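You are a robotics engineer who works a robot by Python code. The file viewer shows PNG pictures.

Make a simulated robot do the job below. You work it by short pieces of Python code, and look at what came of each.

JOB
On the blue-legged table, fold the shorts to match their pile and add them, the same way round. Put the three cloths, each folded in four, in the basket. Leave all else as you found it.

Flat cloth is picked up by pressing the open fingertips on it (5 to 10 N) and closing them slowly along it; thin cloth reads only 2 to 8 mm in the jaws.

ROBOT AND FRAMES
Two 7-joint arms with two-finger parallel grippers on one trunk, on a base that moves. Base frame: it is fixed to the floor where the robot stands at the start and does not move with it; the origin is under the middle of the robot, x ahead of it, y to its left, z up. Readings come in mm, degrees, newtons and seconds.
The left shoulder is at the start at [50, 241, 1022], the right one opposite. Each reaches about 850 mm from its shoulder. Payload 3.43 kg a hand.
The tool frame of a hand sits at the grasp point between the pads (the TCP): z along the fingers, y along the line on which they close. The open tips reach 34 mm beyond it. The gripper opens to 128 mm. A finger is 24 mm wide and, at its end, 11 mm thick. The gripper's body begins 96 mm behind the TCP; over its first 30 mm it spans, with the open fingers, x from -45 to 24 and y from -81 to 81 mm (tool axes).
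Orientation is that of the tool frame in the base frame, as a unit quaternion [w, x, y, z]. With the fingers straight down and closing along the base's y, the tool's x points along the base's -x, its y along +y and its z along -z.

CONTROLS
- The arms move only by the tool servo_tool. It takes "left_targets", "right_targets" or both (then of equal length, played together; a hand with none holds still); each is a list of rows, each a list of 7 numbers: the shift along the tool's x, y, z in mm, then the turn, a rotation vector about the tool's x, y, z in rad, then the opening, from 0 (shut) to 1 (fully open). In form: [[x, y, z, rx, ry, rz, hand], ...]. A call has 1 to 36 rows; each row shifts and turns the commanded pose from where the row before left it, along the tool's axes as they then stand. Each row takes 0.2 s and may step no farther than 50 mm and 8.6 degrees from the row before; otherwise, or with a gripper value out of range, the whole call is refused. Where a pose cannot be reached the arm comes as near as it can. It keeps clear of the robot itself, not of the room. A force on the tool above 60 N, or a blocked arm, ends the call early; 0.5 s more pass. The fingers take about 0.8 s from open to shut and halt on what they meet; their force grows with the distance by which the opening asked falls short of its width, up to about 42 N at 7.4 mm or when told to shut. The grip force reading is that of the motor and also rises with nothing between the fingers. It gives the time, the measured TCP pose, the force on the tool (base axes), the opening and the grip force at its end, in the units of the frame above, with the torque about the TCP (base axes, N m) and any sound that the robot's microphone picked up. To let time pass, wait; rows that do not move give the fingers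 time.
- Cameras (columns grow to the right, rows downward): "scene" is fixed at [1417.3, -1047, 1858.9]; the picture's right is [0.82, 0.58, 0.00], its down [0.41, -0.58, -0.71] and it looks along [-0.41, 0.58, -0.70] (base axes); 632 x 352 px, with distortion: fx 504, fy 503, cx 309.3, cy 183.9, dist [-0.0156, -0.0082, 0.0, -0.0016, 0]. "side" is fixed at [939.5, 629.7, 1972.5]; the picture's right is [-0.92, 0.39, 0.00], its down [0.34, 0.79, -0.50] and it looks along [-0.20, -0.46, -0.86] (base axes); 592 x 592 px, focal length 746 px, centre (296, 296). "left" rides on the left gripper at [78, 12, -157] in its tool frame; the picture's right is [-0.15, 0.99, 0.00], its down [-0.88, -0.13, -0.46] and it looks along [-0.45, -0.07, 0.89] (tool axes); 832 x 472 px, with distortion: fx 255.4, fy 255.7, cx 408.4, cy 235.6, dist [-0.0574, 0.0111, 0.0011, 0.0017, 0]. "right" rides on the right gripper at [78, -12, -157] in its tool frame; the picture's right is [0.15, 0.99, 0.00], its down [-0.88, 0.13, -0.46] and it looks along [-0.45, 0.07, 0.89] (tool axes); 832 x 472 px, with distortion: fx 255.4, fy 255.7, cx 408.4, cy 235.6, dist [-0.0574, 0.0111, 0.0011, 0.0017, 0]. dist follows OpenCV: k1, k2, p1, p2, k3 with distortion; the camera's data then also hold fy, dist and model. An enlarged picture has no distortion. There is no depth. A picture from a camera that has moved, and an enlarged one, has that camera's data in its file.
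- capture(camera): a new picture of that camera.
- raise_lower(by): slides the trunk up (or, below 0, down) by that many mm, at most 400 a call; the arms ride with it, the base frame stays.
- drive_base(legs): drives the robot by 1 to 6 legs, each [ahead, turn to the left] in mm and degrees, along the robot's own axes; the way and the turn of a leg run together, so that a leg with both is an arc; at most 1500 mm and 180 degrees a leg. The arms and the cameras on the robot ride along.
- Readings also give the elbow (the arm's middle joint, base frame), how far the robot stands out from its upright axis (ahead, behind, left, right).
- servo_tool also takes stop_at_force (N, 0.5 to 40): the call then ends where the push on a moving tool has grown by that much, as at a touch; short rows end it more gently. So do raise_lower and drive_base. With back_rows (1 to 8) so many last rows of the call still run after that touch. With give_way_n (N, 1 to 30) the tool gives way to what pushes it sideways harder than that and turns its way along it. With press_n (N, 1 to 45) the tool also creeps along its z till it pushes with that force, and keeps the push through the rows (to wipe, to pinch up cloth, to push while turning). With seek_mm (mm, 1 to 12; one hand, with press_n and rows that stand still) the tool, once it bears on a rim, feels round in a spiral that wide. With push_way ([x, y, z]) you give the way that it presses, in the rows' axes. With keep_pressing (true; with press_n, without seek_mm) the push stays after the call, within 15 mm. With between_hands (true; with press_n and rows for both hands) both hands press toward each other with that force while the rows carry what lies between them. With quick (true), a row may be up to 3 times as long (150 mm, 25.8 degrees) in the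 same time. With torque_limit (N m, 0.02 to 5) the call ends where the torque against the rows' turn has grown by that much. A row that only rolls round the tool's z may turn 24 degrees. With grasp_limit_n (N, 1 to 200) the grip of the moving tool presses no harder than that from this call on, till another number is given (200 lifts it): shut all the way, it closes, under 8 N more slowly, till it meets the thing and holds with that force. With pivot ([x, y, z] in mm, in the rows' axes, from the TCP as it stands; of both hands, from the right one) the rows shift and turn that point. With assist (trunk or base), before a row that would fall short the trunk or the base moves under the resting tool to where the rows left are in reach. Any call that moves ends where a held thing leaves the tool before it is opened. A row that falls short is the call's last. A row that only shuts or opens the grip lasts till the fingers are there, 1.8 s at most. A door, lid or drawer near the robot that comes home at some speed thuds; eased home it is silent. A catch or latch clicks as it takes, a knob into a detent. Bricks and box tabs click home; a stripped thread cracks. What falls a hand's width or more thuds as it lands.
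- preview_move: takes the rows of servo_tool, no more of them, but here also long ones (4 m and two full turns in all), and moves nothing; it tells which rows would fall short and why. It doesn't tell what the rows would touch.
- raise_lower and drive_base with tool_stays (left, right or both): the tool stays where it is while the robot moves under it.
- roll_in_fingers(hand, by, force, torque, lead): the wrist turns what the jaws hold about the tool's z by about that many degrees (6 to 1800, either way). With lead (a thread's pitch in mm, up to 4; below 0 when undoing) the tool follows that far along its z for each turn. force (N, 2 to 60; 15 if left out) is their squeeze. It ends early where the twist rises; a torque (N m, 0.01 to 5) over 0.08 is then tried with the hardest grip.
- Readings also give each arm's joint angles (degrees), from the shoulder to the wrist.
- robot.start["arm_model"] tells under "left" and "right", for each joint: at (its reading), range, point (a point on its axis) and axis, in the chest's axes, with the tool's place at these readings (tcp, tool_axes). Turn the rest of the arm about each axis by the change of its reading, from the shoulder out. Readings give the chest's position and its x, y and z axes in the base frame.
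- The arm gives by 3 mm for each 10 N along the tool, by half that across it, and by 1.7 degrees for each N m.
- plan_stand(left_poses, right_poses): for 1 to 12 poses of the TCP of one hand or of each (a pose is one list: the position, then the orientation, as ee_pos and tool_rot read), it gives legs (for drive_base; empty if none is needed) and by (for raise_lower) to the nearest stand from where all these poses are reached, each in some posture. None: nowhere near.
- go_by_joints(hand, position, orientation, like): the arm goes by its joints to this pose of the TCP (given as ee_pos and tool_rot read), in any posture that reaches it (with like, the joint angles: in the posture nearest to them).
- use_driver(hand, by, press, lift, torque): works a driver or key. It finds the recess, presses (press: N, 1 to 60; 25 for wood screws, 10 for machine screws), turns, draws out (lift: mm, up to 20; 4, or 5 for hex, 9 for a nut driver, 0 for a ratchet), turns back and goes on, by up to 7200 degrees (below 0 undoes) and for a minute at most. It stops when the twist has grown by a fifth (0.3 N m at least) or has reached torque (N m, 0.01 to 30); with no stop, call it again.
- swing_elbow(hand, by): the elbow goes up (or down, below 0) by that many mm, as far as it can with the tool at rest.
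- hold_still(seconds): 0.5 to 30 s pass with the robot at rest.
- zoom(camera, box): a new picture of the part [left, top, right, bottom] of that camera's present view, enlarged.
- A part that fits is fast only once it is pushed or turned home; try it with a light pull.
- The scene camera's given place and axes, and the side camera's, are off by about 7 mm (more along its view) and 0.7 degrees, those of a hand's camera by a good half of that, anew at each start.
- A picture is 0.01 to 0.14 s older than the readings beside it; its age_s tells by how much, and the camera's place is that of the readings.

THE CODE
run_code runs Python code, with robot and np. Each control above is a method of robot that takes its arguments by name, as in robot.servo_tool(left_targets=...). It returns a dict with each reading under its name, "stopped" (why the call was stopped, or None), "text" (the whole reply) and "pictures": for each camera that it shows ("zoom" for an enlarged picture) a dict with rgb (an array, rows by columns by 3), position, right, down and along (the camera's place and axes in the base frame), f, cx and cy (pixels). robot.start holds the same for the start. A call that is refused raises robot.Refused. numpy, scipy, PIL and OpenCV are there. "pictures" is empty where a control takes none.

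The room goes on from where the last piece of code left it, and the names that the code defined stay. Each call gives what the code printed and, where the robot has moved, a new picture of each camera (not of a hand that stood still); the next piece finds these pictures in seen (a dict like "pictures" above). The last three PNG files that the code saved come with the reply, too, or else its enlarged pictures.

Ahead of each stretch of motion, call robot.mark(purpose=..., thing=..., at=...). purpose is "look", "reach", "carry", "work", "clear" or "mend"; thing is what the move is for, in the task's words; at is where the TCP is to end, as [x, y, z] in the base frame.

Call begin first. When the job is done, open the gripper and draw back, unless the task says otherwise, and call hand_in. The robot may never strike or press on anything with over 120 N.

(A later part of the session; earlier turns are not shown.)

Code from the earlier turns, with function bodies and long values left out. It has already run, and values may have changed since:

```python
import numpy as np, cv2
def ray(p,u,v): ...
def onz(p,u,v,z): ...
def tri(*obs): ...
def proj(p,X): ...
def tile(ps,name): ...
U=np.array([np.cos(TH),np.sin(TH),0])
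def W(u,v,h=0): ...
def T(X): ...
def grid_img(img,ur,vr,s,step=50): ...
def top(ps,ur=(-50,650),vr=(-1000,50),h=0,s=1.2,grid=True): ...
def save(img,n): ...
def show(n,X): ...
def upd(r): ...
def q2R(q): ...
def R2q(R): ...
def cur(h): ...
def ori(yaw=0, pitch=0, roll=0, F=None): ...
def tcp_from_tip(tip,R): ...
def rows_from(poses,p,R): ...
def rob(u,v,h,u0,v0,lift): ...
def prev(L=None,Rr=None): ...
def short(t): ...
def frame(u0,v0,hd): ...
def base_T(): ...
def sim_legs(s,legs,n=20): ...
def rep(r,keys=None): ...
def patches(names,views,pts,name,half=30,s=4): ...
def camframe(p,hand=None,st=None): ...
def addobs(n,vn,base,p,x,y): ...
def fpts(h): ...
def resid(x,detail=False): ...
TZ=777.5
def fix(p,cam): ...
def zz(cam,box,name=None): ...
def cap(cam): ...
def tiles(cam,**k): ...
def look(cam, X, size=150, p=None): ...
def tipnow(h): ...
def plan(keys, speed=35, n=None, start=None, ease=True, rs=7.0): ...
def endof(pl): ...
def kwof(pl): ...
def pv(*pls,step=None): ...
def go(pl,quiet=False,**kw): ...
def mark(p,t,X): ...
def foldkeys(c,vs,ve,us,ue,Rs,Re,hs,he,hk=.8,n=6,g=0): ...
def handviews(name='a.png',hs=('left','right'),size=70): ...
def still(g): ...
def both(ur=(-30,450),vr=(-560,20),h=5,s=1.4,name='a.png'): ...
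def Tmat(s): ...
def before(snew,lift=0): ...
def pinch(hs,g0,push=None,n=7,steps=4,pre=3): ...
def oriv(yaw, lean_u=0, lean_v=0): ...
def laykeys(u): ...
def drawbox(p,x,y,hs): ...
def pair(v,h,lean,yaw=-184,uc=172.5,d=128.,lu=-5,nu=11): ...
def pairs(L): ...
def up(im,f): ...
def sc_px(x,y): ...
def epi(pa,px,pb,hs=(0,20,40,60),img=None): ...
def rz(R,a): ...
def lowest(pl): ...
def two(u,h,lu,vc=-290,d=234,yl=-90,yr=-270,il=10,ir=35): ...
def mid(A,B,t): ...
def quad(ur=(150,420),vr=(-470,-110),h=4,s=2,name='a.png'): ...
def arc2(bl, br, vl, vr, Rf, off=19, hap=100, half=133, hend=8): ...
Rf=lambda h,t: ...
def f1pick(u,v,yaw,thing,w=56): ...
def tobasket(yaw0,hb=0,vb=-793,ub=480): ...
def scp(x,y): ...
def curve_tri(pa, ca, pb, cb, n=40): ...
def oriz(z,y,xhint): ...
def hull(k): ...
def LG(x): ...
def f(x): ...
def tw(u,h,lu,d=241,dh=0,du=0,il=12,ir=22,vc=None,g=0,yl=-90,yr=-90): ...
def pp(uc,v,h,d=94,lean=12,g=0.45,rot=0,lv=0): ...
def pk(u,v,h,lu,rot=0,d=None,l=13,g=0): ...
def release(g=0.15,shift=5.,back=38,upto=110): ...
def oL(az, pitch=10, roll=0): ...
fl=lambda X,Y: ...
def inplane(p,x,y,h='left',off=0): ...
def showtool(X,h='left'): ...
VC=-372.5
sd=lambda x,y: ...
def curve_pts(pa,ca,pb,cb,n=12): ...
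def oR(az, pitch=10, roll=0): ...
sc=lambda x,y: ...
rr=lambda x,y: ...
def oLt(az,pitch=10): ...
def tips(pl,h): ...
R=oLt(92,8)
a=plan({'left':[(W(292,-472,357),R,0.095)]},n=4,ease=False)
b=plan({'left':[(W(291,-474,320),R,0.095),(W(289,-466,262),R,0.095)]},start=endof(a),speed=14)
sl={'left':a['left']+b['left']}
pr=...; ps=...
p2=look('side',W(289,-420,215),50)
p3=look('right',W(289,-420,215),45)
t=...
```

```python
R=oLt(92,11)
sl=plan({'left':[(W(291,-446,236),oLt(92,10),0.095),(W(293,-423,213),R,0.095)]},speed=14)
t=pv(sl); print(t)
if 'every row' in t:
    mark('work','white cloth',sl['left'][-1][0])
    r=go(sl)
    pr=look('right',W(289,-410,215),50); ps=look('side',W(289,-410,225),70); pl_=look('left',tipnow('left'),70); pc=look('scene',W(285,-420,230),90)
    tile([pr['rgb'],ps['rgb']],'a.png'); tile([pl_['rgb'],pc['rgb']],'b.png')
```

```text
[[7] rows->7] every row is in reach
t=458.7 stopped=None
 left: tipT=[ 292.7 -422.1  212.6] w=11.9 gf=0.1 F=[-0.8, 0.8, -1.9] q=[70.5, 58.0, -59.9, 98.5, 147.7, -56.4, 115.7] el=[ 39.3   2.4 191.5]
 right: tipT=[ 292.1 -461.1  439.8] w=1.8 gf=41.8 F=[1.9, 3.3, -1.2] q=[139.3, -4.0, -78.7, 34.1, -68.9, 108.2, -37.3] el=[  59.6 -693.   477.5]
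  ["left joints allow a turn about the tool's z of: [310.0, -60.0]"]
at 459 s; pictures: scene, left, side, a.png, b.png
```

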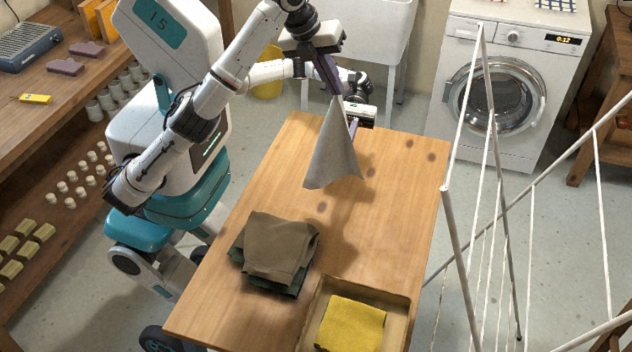

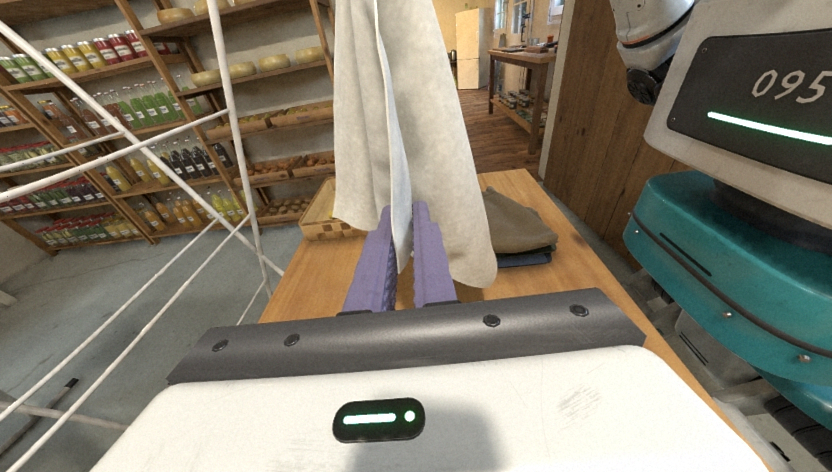

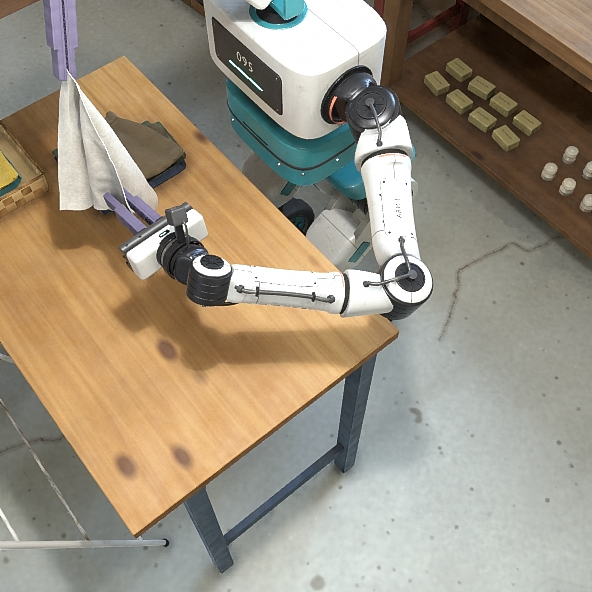

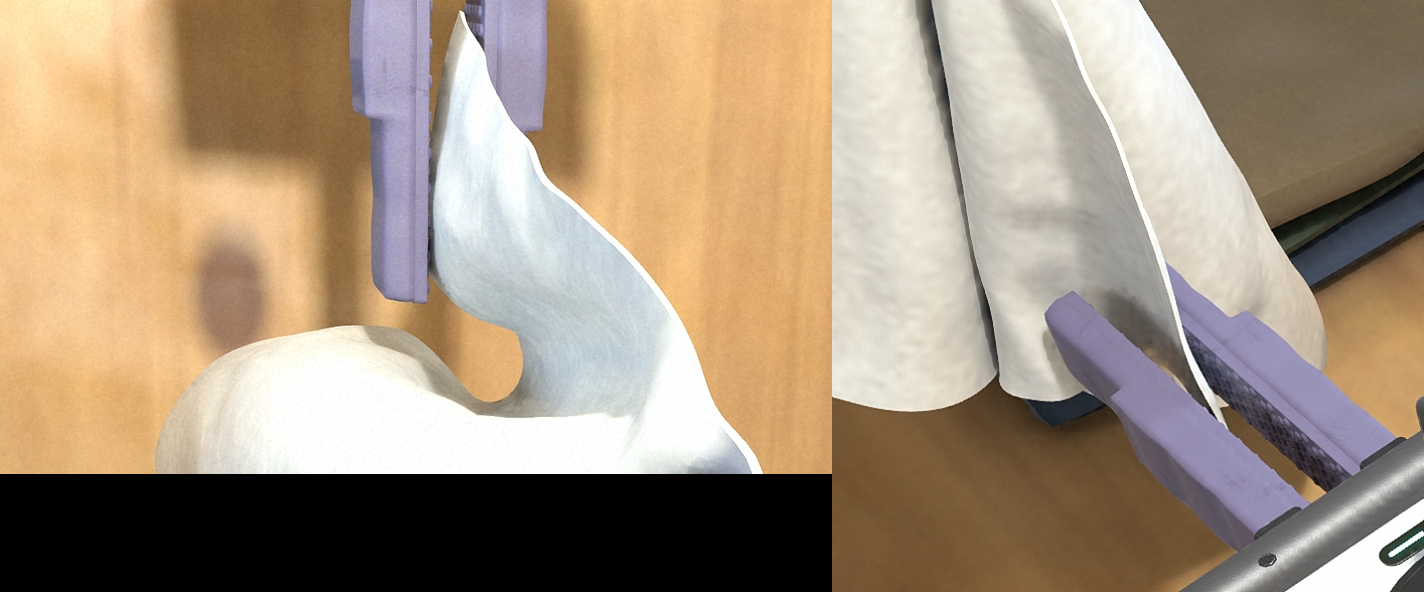

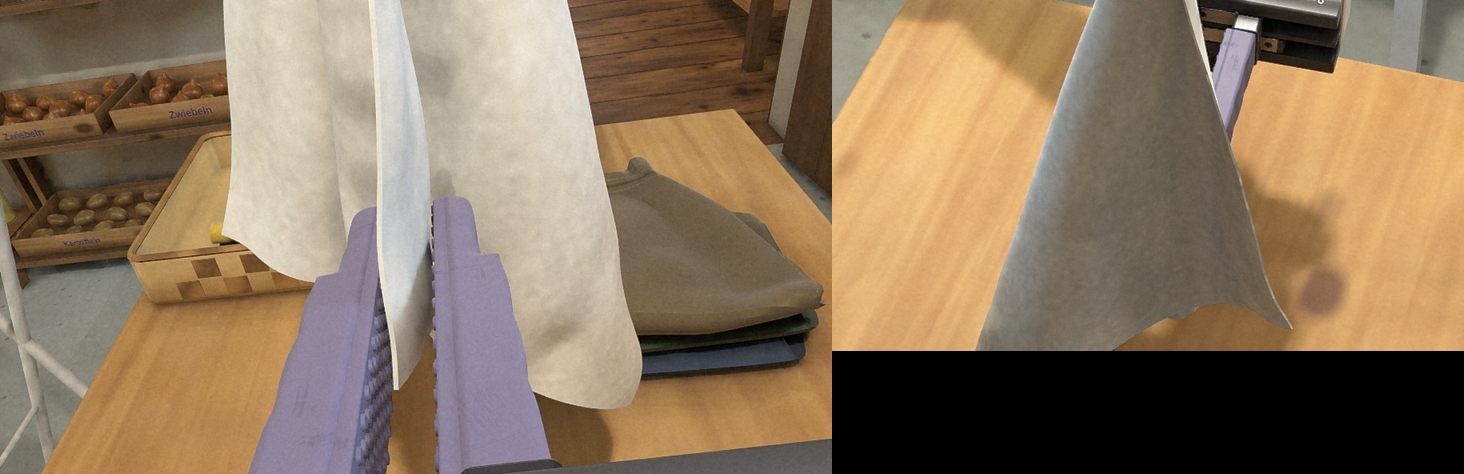

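```python
X,e=tri((pr,462,12),(pl_,396,389)); print(T(X),e)
P_,R_,g_=cur('left'); print(R_.T@(X-tipnow('left')), np.linalg.norm(X-tipnow('right')))
print(inplane(pl_,396,389,'left',0))
curve_tri(ps,[(1060-832,10),(1110-832,125),(1155-832,240),(1185-832,340),(1222-832,420)],pr,[(690,365),(650,275),(548,183),(530,142),(490,75),(462,12)])
```

```text
[ 295.6 -352.5  221.2] [0.7, 0.7]
[ -4.6  -5.4 -69.8] 244.1609423911796
(array([ 289.3, -327.2,  247.2]), array([ 16.1,  -0. , -99.8]), 235)
(228, 10) [ 286.2 -400.1  346.2] [0.0, 0.0]
(278, 125) [ 287.5 -387.2  315.6] [0.0, 0.0]
(323, 240) [ 289.8 -375.1  283.2] [0.0, 0.0]
(353, 340) [ 293.5 -365.7  254. ] [0.1, 0.1]
(390, 420) [ 294.4 -354.7  231.2] [0.0, 0.0]
at 459 s; pictures: none, as the robot has not moved
```

```python
R=oLt(92,19)
sl=plan({'left':[(W(292,-384,224),R,0.095)]},n=5)
p,R_,g=sl['left'][-1]; sl['left'][-1]=(p,R_,0.0); sl['left']+=[(p,R_,0.0)]*2
t=pv(sl); print(t)
if 'every row' in t:
    mark('reach','white cloth',sl['left'][-1][0])
    r=go(sl)
    pr=look('right',W(289,-380,225),50); ps=look('side',W(289,-380,235),70); pl_=look('left',tipnow('left'),70); pc=look('scene',W(285,-400,230),110)
    tile([pr['rgb'],ps['rgb']],'a.png'); tile([pl_['rgb'],pc['rgb']],'b.png')
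```

```text
[[7] rows->7] every row is in reach
t=463.1 stopped=None
 left: tipT=[ 292.4 -384.2  224.1] w=2.1 gf=42.3 F=[-2.0, 0.6, -1.4] q=[78.0, 59.9, -60.7, 94.7, 143.2, -66.6, 122.0] el=[ 35.9   8.6 215.5]
 right: tipT=[ 292.1 -461.   439.7] w=1.8 gf=42.0 F=[2.0, 3.7, -0.7] q=[139.3, -4.0, -78.7, 34.1, -68.9, 108.2, -37.3] el=[  59.9 -692.   477.5]
  ["left joints allow a turn about the tool's z of: [310.0, -60.0]"]
at 464 s; pictures: scene, left, side, a.png, b.png
```

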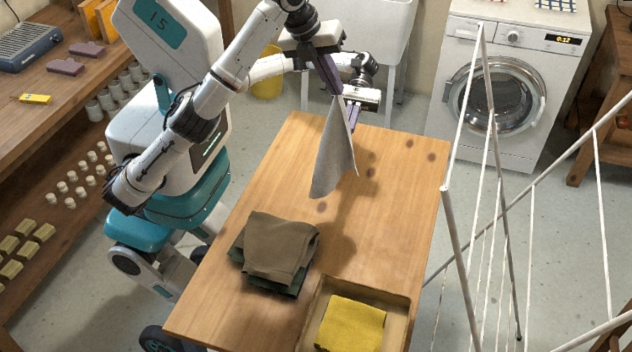

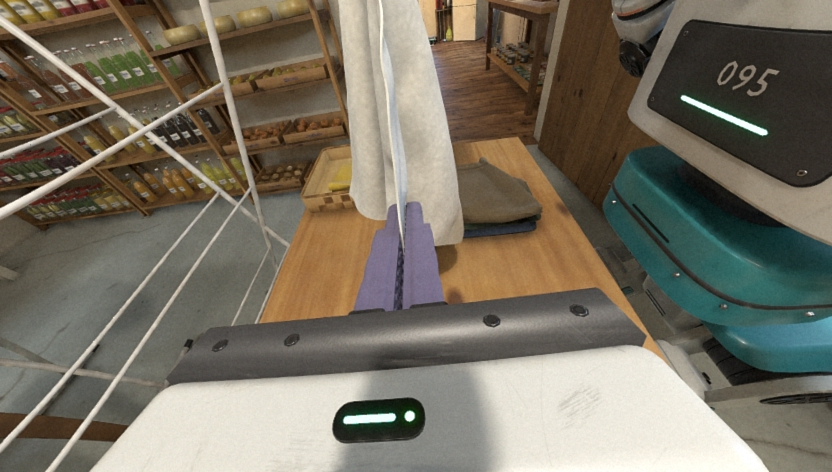

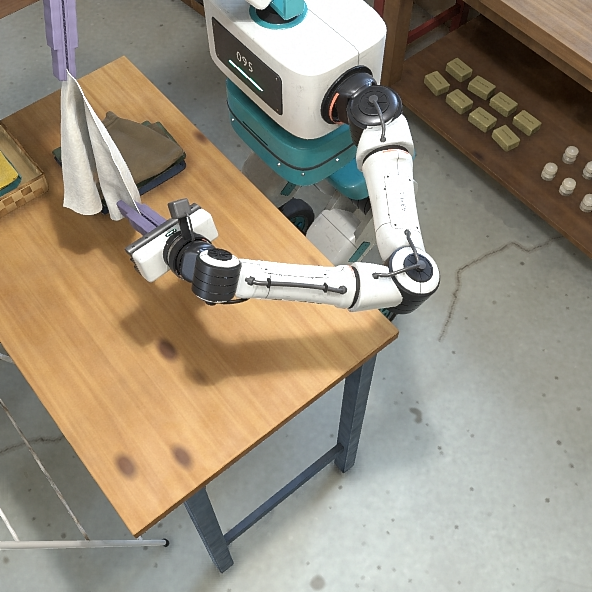

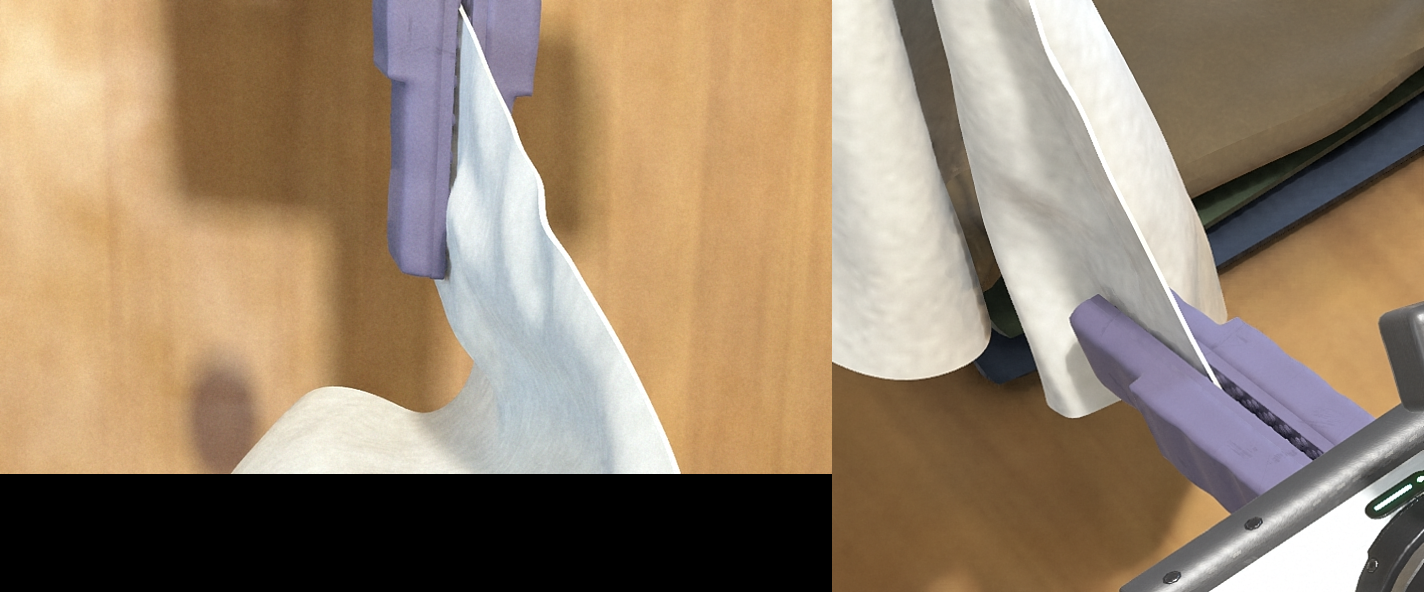

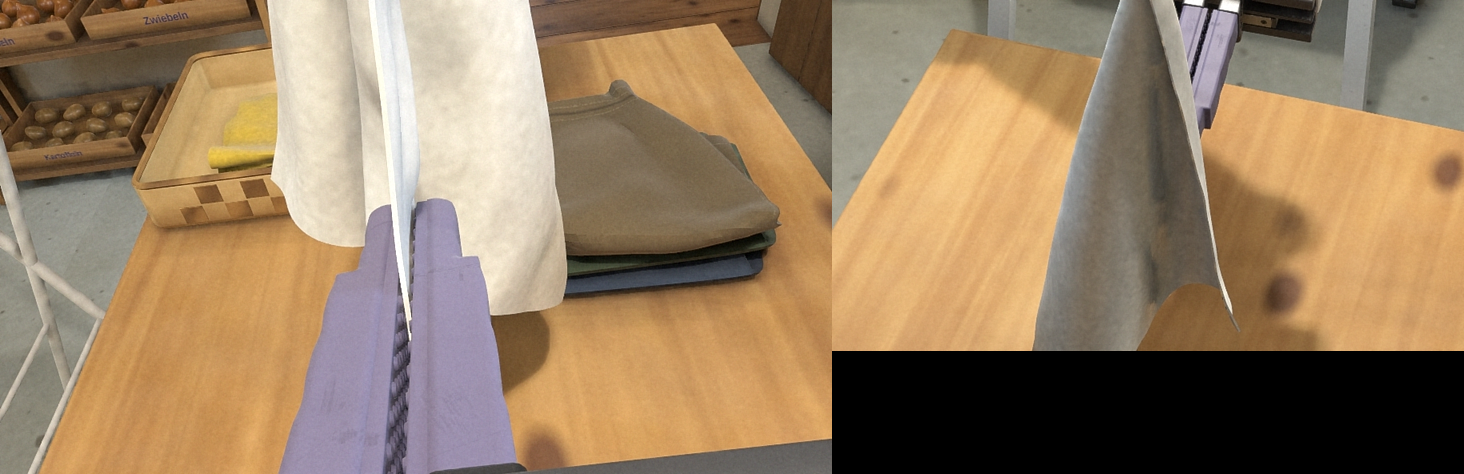

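```python
X,e=tri((pr,461,8),(pl_,409,339),(ps,1220-832,385)); print(T(X),e)
P_,R_,g_=cur('left'); print(R_.T@(X-tipnow('left')), np.linalg.norm(X-tipnow('right')))
print(inplane(pl_,409,339,'left',0)); print(inplane(ps,1220-832,385,'left',0))
for pt in[(1045,403),(1075,417),(1120,402)]: print(pt,inplane(ps,pt[0]-832,pt[1],'left',0))
curve_tri(ps,[(1040-832,40),(1080-832,120),(1140-832,240),(1190-832,330)],pr,[(680,470),(620,345),(548,225),(540,185),(520,140),(461,8)])
```

```text
[ 291.5 -328.6  248.6] [1.3, 2.5, 2.5]
[  4.8  -0.7 -60.6] 232.5244334214225
(array([ 290.7, -321. ,  253.8]), array([  7.2,  -0. , -69.5]), 233)
(array([ 290.8, -328. ,  252.8]), array([  8.7,   0. , -62.5]), 229)
(1045, 403) (array([ 294.7, -465.4,  103.7]), array([-87.1,  -0. , 116.2]), 336)
(1075, 417) (array([ 294.1, -443.9,  118.9]), array([-79.8,   0. ,  91. ]), 321)
(1120, 402) (array([ 292.9, -403.3,  168. ]), array([-46.7,   0. ,  36.5]), 278)
(208, 40) [ 290.  -381.1  339.1] [0.0, 0.0]
(248, 120) [ 290.5 -369.8  319.6] [0.0, 0.0]
(308, 240) [ 291.2 -352.   289.6] [0.0, 0.0]
(358, 330) [ 290.9 -337.1  267. ] [0.1, 0.1]
at 464 s; pictures: none, as the robot has not moved
```

```python
PL=np.array([3,0,-62.]); QR=np.array([12,0,-18.])
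def hemlen(pl): return [round(float(np.linalg.norm((a[0]+34*a[1][:,2]+a[1]@PL)-(b[0]+34*b[1][:,2]+b[1]@QR)))) for a,b in zip(pl['left'],pl['right'])]
Pn=tipnow('left')+cur('left')[1]@PL; Qn=tipnow('right')+cur('right')[1]@QR
print(T(Pn),T(Qn),np.linalg.norm(Pn-Qn))
def hem(u,h,lu,L=243,ang=0,il=14,ir=20,vc=None,lul=None,du=0,dh=0,g=0):
    # u,h: middle of the top hem; ang: hem's slope, P below Q
    vc=VC if vc is None else vc; a=np.radians(ang); lul=lu if lul is None else lul
    RL=oriv(90,lul,-(il+ang)); RR=oriv(-90,lu,ir)
    e=np.array([0,np.cos(a),-np.sin(a)])*L/2+np.array([du,0,dh])/2
    c=np.array([u,vc+10,h])
    return {'left':(W(*(c+e))-RL@PL,RL,g),'right':(W(*(c-e))-RR@QR,RR,g)}
S=35
spread=plan(pairs([hem(280,340,10,L=240,ang=42,ir=16,vc=-393,lul=0),hem(250,322,4,L=241,ang=20,ir=18,vc=-378,lul=0),hem(190+S,310,0)]),speed=25)
print(hemlen(spread)); print(pv(spread)); print({h:T(v[0]) for h,v in endof(spread).items()})
```

```text
[ 290.8 -326.6  247.3] [ 286.  -453.8  459.2] 247.13153611363745
[245, 243, 241, 239, 239, 240, 241, 241, 242, 242, 243]
[[11] rows->11] every row is in reach
{'left': array([ 225. , -253.1,  249.1]), 'right': array([ 225. , -489.1,  289. ])}
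at 465 s; pictures: scene, side
```

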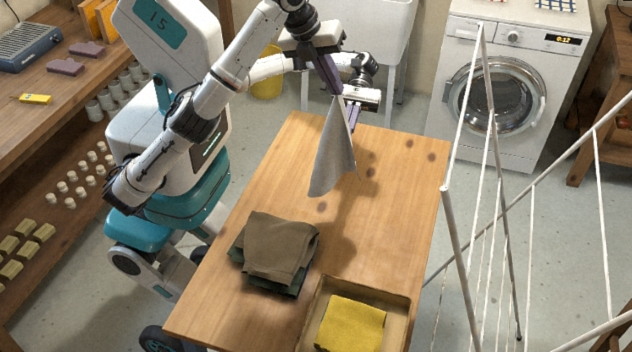

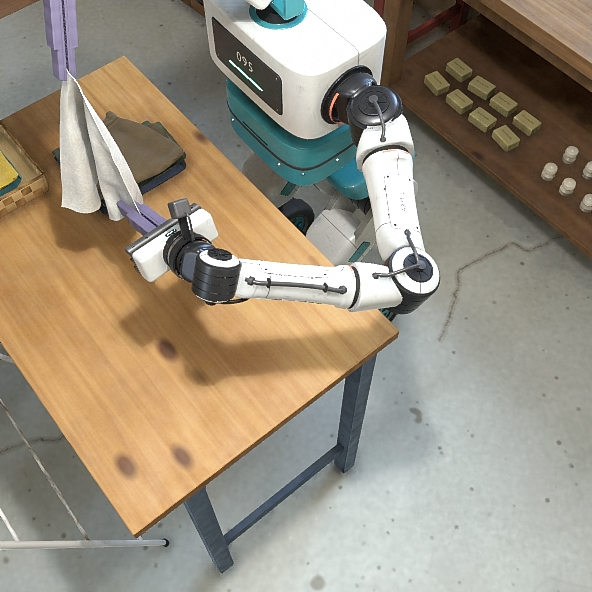

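```python
spread=plan(pairs([hem(280,352,10,L=244,ang=42,ir=16,vc=-393,lul=0),hem(250,335,4,L=245,ang=20,ir=18,vc=-378,lul=0),hem(190+S,312,0,L=247)]),speed=25)
def layp(S,st,L=247): return plan(pairs([hem(186+S,281,0,L),hem(200+S,265,0,L),hem(271+S,255,-4,L),hem(327+S,211,-6,L),hem(377+S,154,-5,L),hem(412+S,109,0,L)]),speed=20,start=st)
def tp(uL,hL,lL,uR,hR,lR,vL=-251,vR=-491,il=14,ir=20,gl=0,gr=0): return {'left':(W(uL,vL,hL),oriv(90,lL,-il),gl),'right':(W(uR,vR,hR),oriv(-90,lR,ir),gr)}
for S_,lf in((35,45),(35,50),(20,45)):
    la=layp(S_,endof(spread))
    fb=plan(pairs([tp(380+S_,62,12,372+S_,102,8),tp(338+S_,56,28,312+S_,88,20),tp(305+S_,34,lf-6,267+S_,52,30),tp(289+S_,13,lf,246+S_,13,35)]),speed=20,start=endof(la))
    rl=plan(pairs([tp(285+S_,23,lf,246+S_,18,35,gl=.18,gr=.125),tp(245+S_,36,lf-6,222+S_,32,30,gl=.18,gr=.125),tp(218+S_,60,lf-20,215+S_,60,20,gl=.18,gr=.125)]),speed=15,start=endof(fb))
    print(S_,lf,hemlen(la),hemlen(fb),lowest(fb),lowest(rl)); print(pv(spread,la,fb,rl))
```

```text
35 45 [247, 247, 247, 247, 247, 247, 247, 247, 247, 247, 247, 247, 247, 247, 247, 247, 247, 247, 247] [247, 247, 247, 246, 246, 245, 245, 244, 244, 243, 243, 243, 243] {'left': 36, 'right': 54} {'left': 41, 'right': 56}
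[[11, 19, 13, 8] rows->36] every row is in reach
35 50 [247, 247, 247, 247, 247, 247, 247, 247, 247, 247, 247, 247, 247, 247, 247, 247, 247, 247, 247] [247, 247, 247, 246, 246, 245, 245, 244, 243, 242, 242, 242, 242] {'left': 23, 'right': 54} {'left': 28, 'right': 56}
[[11, 19, 13, 8] rows->36] every row is in reach
20 45 [247, 247, 247, 247, 247, 247, 247, 247, 247, 247, 247, 247, 247, 247, 247, 247, 247, 247, 247] [247, 247, 247, 246, 246, 245, 245, 244, 244, 243, 243, 243, 243] {'left': 36, 'right': 54} {'left': 41, 'right': 56}
[[11, 19, 13, 8] rows->36] every row is in reach
at 465 s; pictures: scene, side
```

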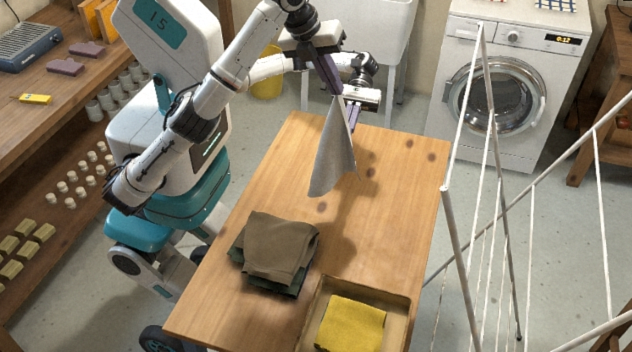

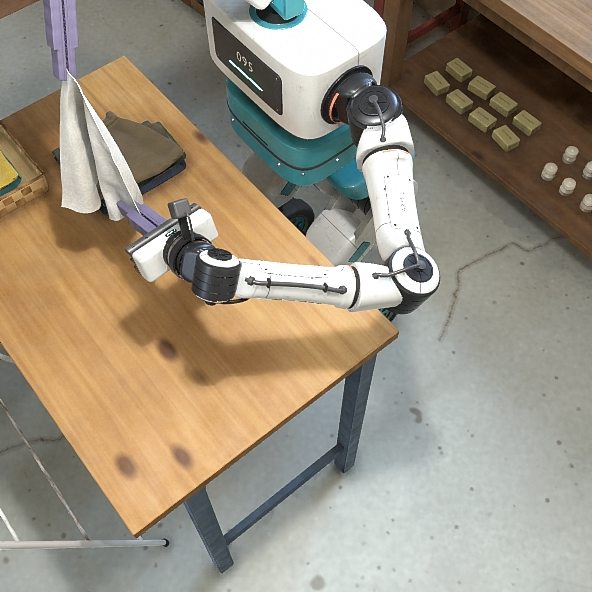

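```python
S=30
spread=plan(pairs([hem(280,352,10,L=244,ang=42,ir=16,vc=-393,lul=0),hem(250,335,4,L=245,ang=20,ir=18,vc=-378,lul=0),hem(190+S,312,0,L=247)]),speed=20)
t=pv(spread); print(t,hemlen(spread))
if 'every row' in t:
    mark('work','white cloth',spread['left'][-1][0])
    r=go(spread)
    X=W(220,-370,170)
    ps=look('side',X,200); pc=look('scene',X,200)
    tile([ps['rgb'],pc['rgb']],'a.png')
```

```text
[[12] rows->12] every row is in reach [246, 245, 244, 244, 244, 245, 245, 245, 246, 247, 247, 247]
t=467.7 stopped=None
 left: tipT=[ 219.2 -252.1  251.2] w=2.1 gf=41.9 F=[-0.4, -0.4, -0.9] q=[119.8, 53.0, -79.1, 92.3, 122.4, -112.2, 143.1] el=[ 40.2 -15.6 344.5]
 right: tipT=[ 220.4 -490.5  291.1] w=1.8 gf=41.7 F=[1.8, 0.6, -1.3] q=[122.8, 20.7, -78.6, 80.1, -53.8, 96.9, -18.7] el=[ 108.1 -825.2  405.5]
  ["left joints allow a turn about the tool's z of: [310.0, -30.0]", "right joints allow a turn about the tool's z of: [230.0, -160.0]"]
at 468 s; pictures: scene, right, left, side, a.png
```

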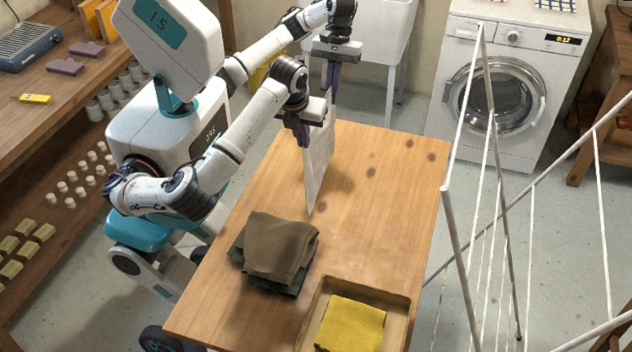

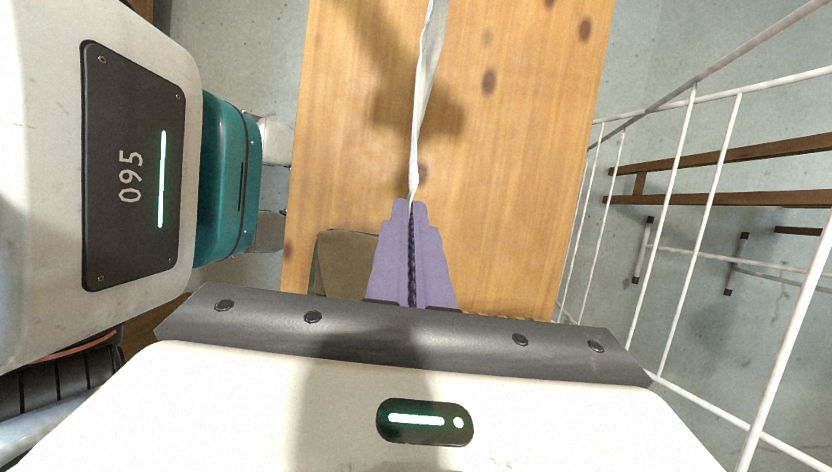

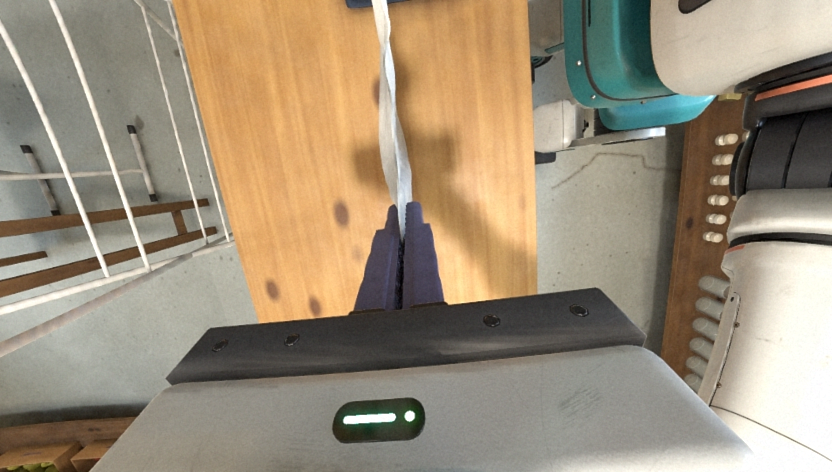

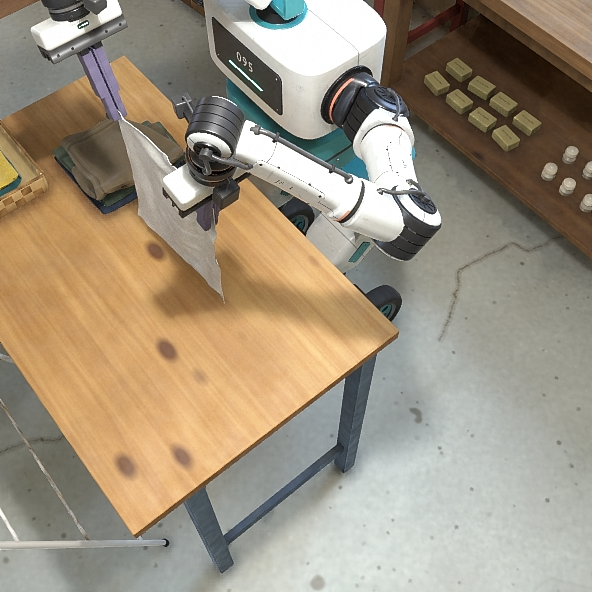

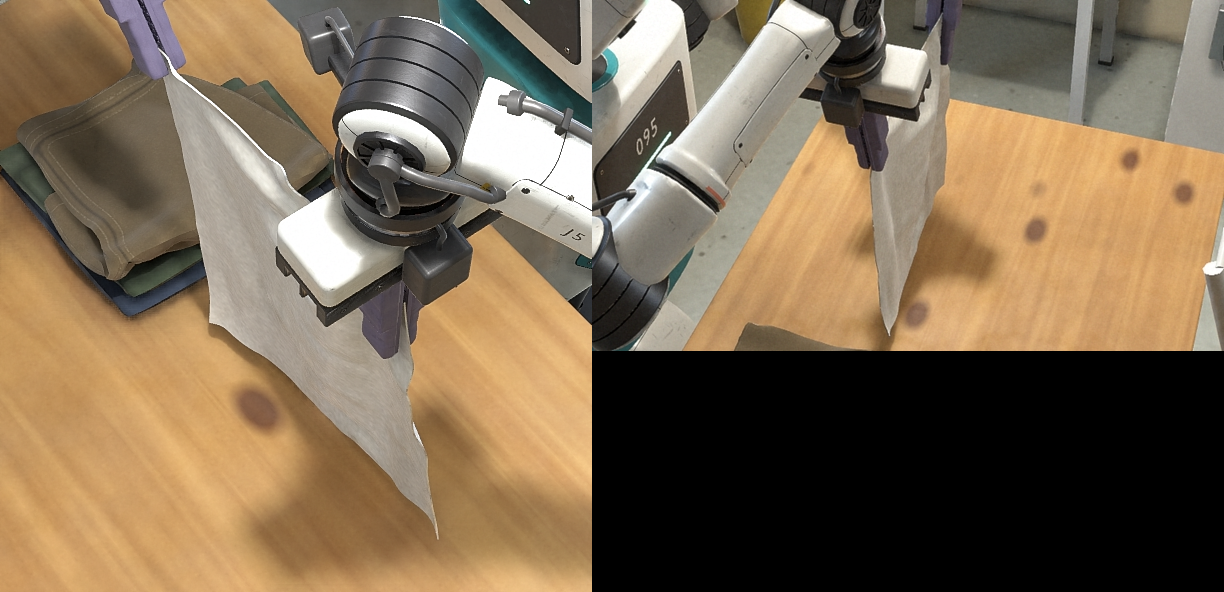

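```python
A,e=tri((ps,210,323),(pc,889-592,335)); print(T(A),e)
B,e=tri((ps,437,540),(pc,944-592,184)); print(T(B),e, np.linalg.norm(A-B))
def onu(p,x,y,uu):
    o,d=ray(p,x,y); t=(uu-T(o)[0])/(d@U); return T(o+t*d)
for pt in[(166,55),(185,78),(235,122),(283,170),(296,195)]: print(onu(ps,*pt,220))
p4=look('scene',B,80); p5=look('side',B,60); tile([p5['rgb'],p4['rgb']],'a.png')
```

```text
[ 238.9 -491.6   32.1] [2.3, 2.3]
[ 224.6 -226.2   39.2] [0.7, 0.7] 265.96749309478184
[ 220.  -480.   310.1]
[ 220.  -459.4  306.2]
[ 220.  -399.6  316.8]
[ 220.  -347.   319.6]
[ 220.  -336.8  306. ]
at 470 s; pictures: a.png
```

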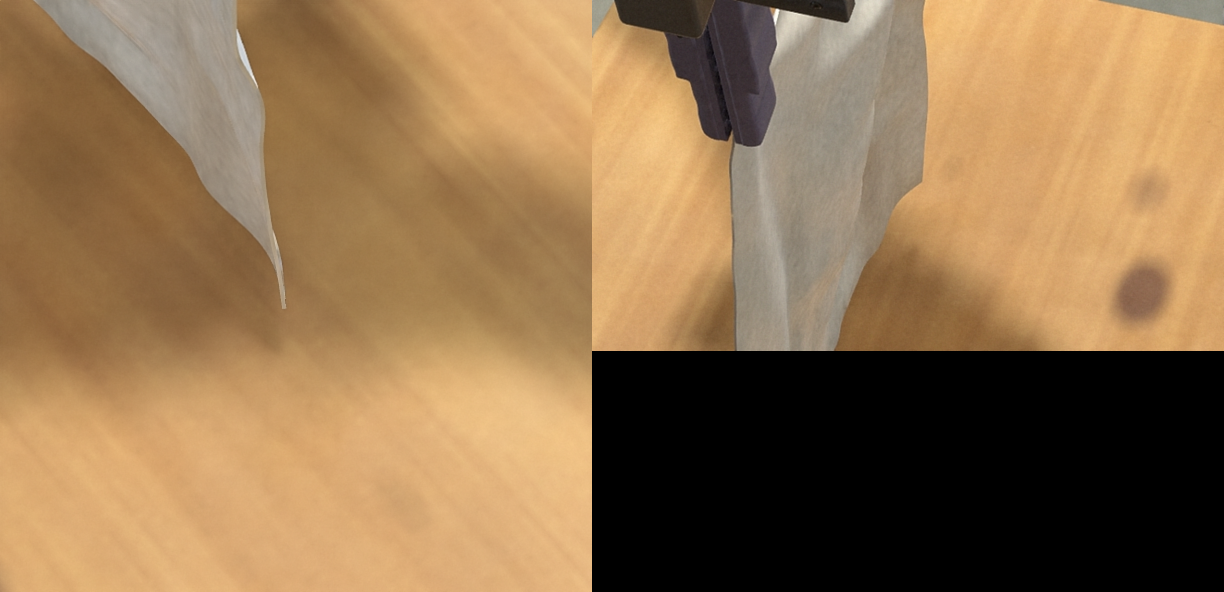

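```python
L=248
la=plan(pairs([hem(186+S,283,0,L,dh=-4),hem(205+S,269,0,L,dh=-5),hem(273+S,257,-4,L,dh=-5),hem(328+S,213,-6,L,dh=-5),hem(378+S,155,-5,L,dh=-4),hem(412+S,109,0,L,dh=-3)]),speed=20)
t=pv(la); print(t,hemlen(la))
if 'every row' in t:
    mark('work','white cloth',la['left'][-1][0])
    r=go(la)
    quad(ur=(190,490),vr=(-540,-180),h=3,s=2,name='a.png')
```

```text
[[19] rows->19] every row is in reach [246, 248, 248, 248, 248, 248, 248, 248, 248, 248, 248, 248, 248, 248, 248, 248, 248, 248, 248]
t=474.5 stopped=None
 left: tipT=[ 442.9 -250.6   47.7] w=2.1 gf=42.6 F=[-1.1, 0.9, -0.1] q=[96.7, 27.5, -89.8, 42.3, 105.0, -92.4, 106.3] el=[ 148.1 -126.8  274.5]
 right: tipT=[ 442.7 -492.1   89.8] w=1.8 gf=42.2 F=[0.2, 3.2, -1.4] q=[99.9, -6.5, -89.0, 16.5, -69.0, 91.6, -65.7] el=[ 162.7 -679.7  294.5]
  ["left joints allow a turn about the tool's z of: [270.0, -70.0]", "right joints allow a turn about the tool's z of: [240.0, -110.0]"]
at 475 s; pictures: scene, right, left, side, a.png
```

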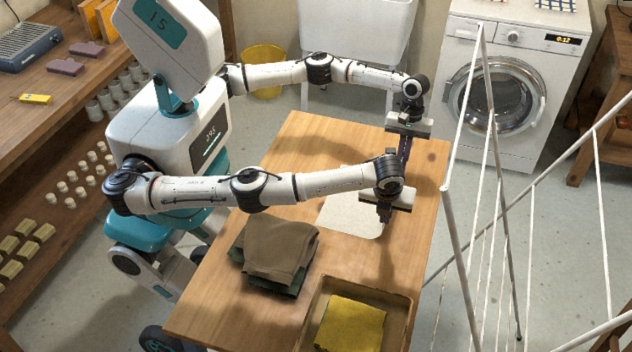

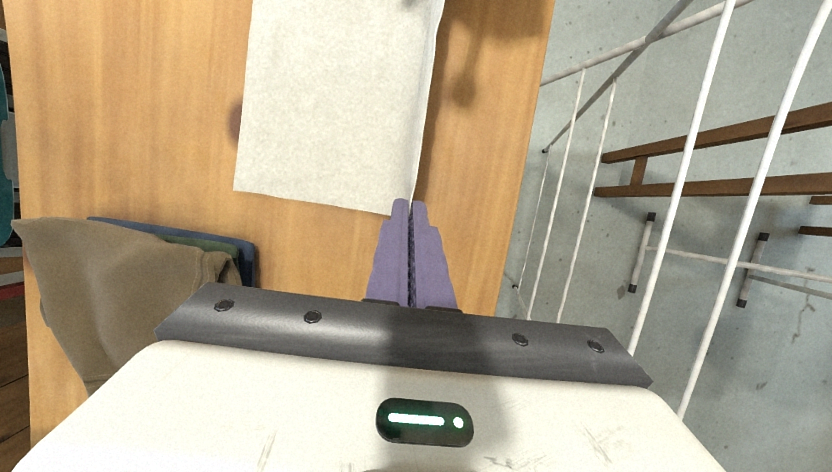

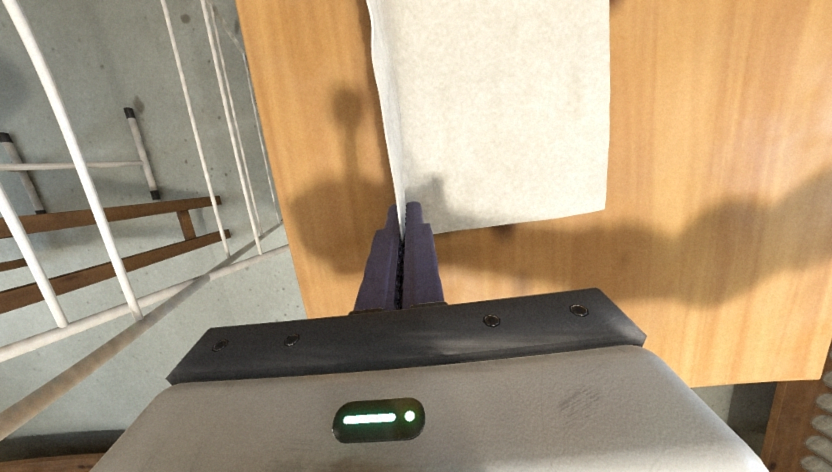

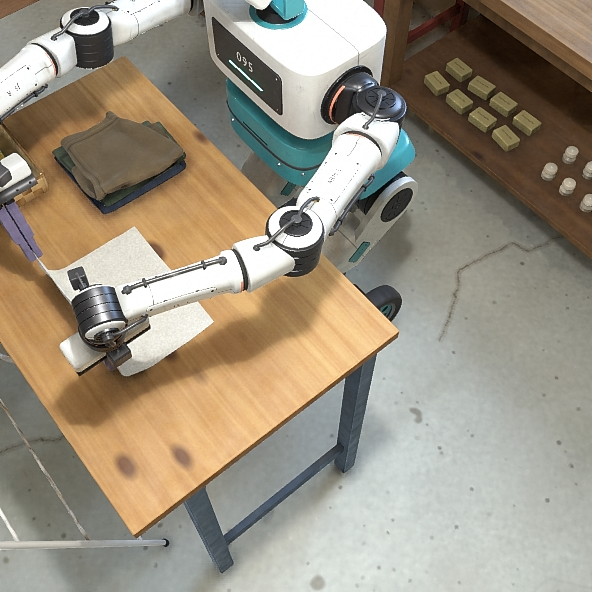

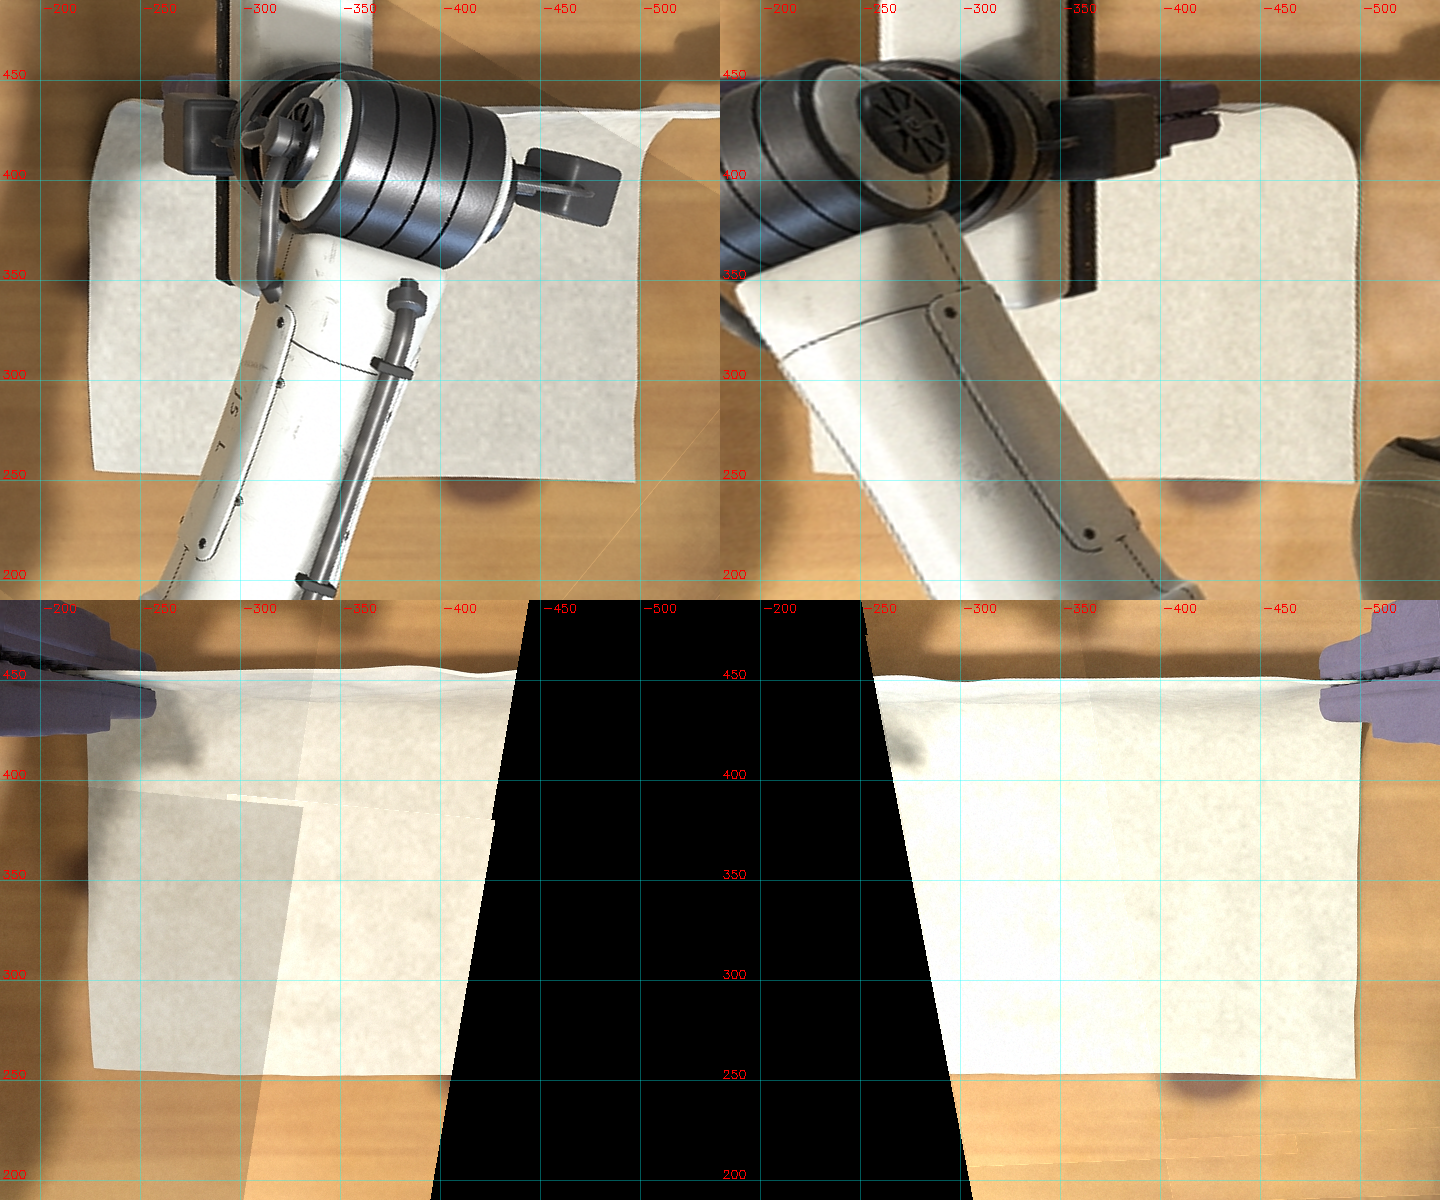

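```python
fb=plan(pairs([tp(408,61,12,400,101,8,vL=-251,vR=-492),tp(366,56,28,338,88,20,vL=-251,vR=-492),tp(335,37,41,290,52,30,vL=-251,vR=-492),tp(319,16.5,47,267,14,35,vL=-251,vR=-492)]),speed=20)
t=pv(fb); print(t,hemlen(fb),lowest(fb))
if 'every row' in t:
    mark('work','white cloth',fb['left'][-1][0])
    r=go(fb)
    quad(ur=(190,440),vr=(-540,-180),h=3,s=2,name='a.png')
    ps=look('side',W(310,-250,30),110); pc=look('scene',W(310,-420,20),130)
    tile([ps['rgb'],pc['rgb']],'b.png')
```

```text
[[13] rows->13] every row is in reach [248, 248, 248, 247, 247, 246, 246, 245, 245, 244, 244, 244, 244] {'left': 34, 'right': 55}
t=477.7 stopped=None
 left: tipT=[ 319.1 -250.5   16.9] w=2.1 gf=41.9 F=[-0.6, 3.1, -0.7] q=[82.3, 76.1, -92.5, 136.1, 39.5, -55.9, 172.5] el=[-39.7  45.6 228.5]
 right: tipT=[ 266.1 -491.2   13.8] w=1.8 gf=42.3 F=[2.1, 2.9, -0.1] q=[104.2, 26.2, -107.8, 128.9, -129.0, 66.8, 31.0] el=[ 140.1 -854.5  306.5]
  ["left joints allow a turn about the tool's z of: [360.0, 0.0]", "right joints allow a turn about the tool's z of: [200.0, -260.0]"]
at 478 s; pictures: scene, right, left, side, a.png, b.png
```

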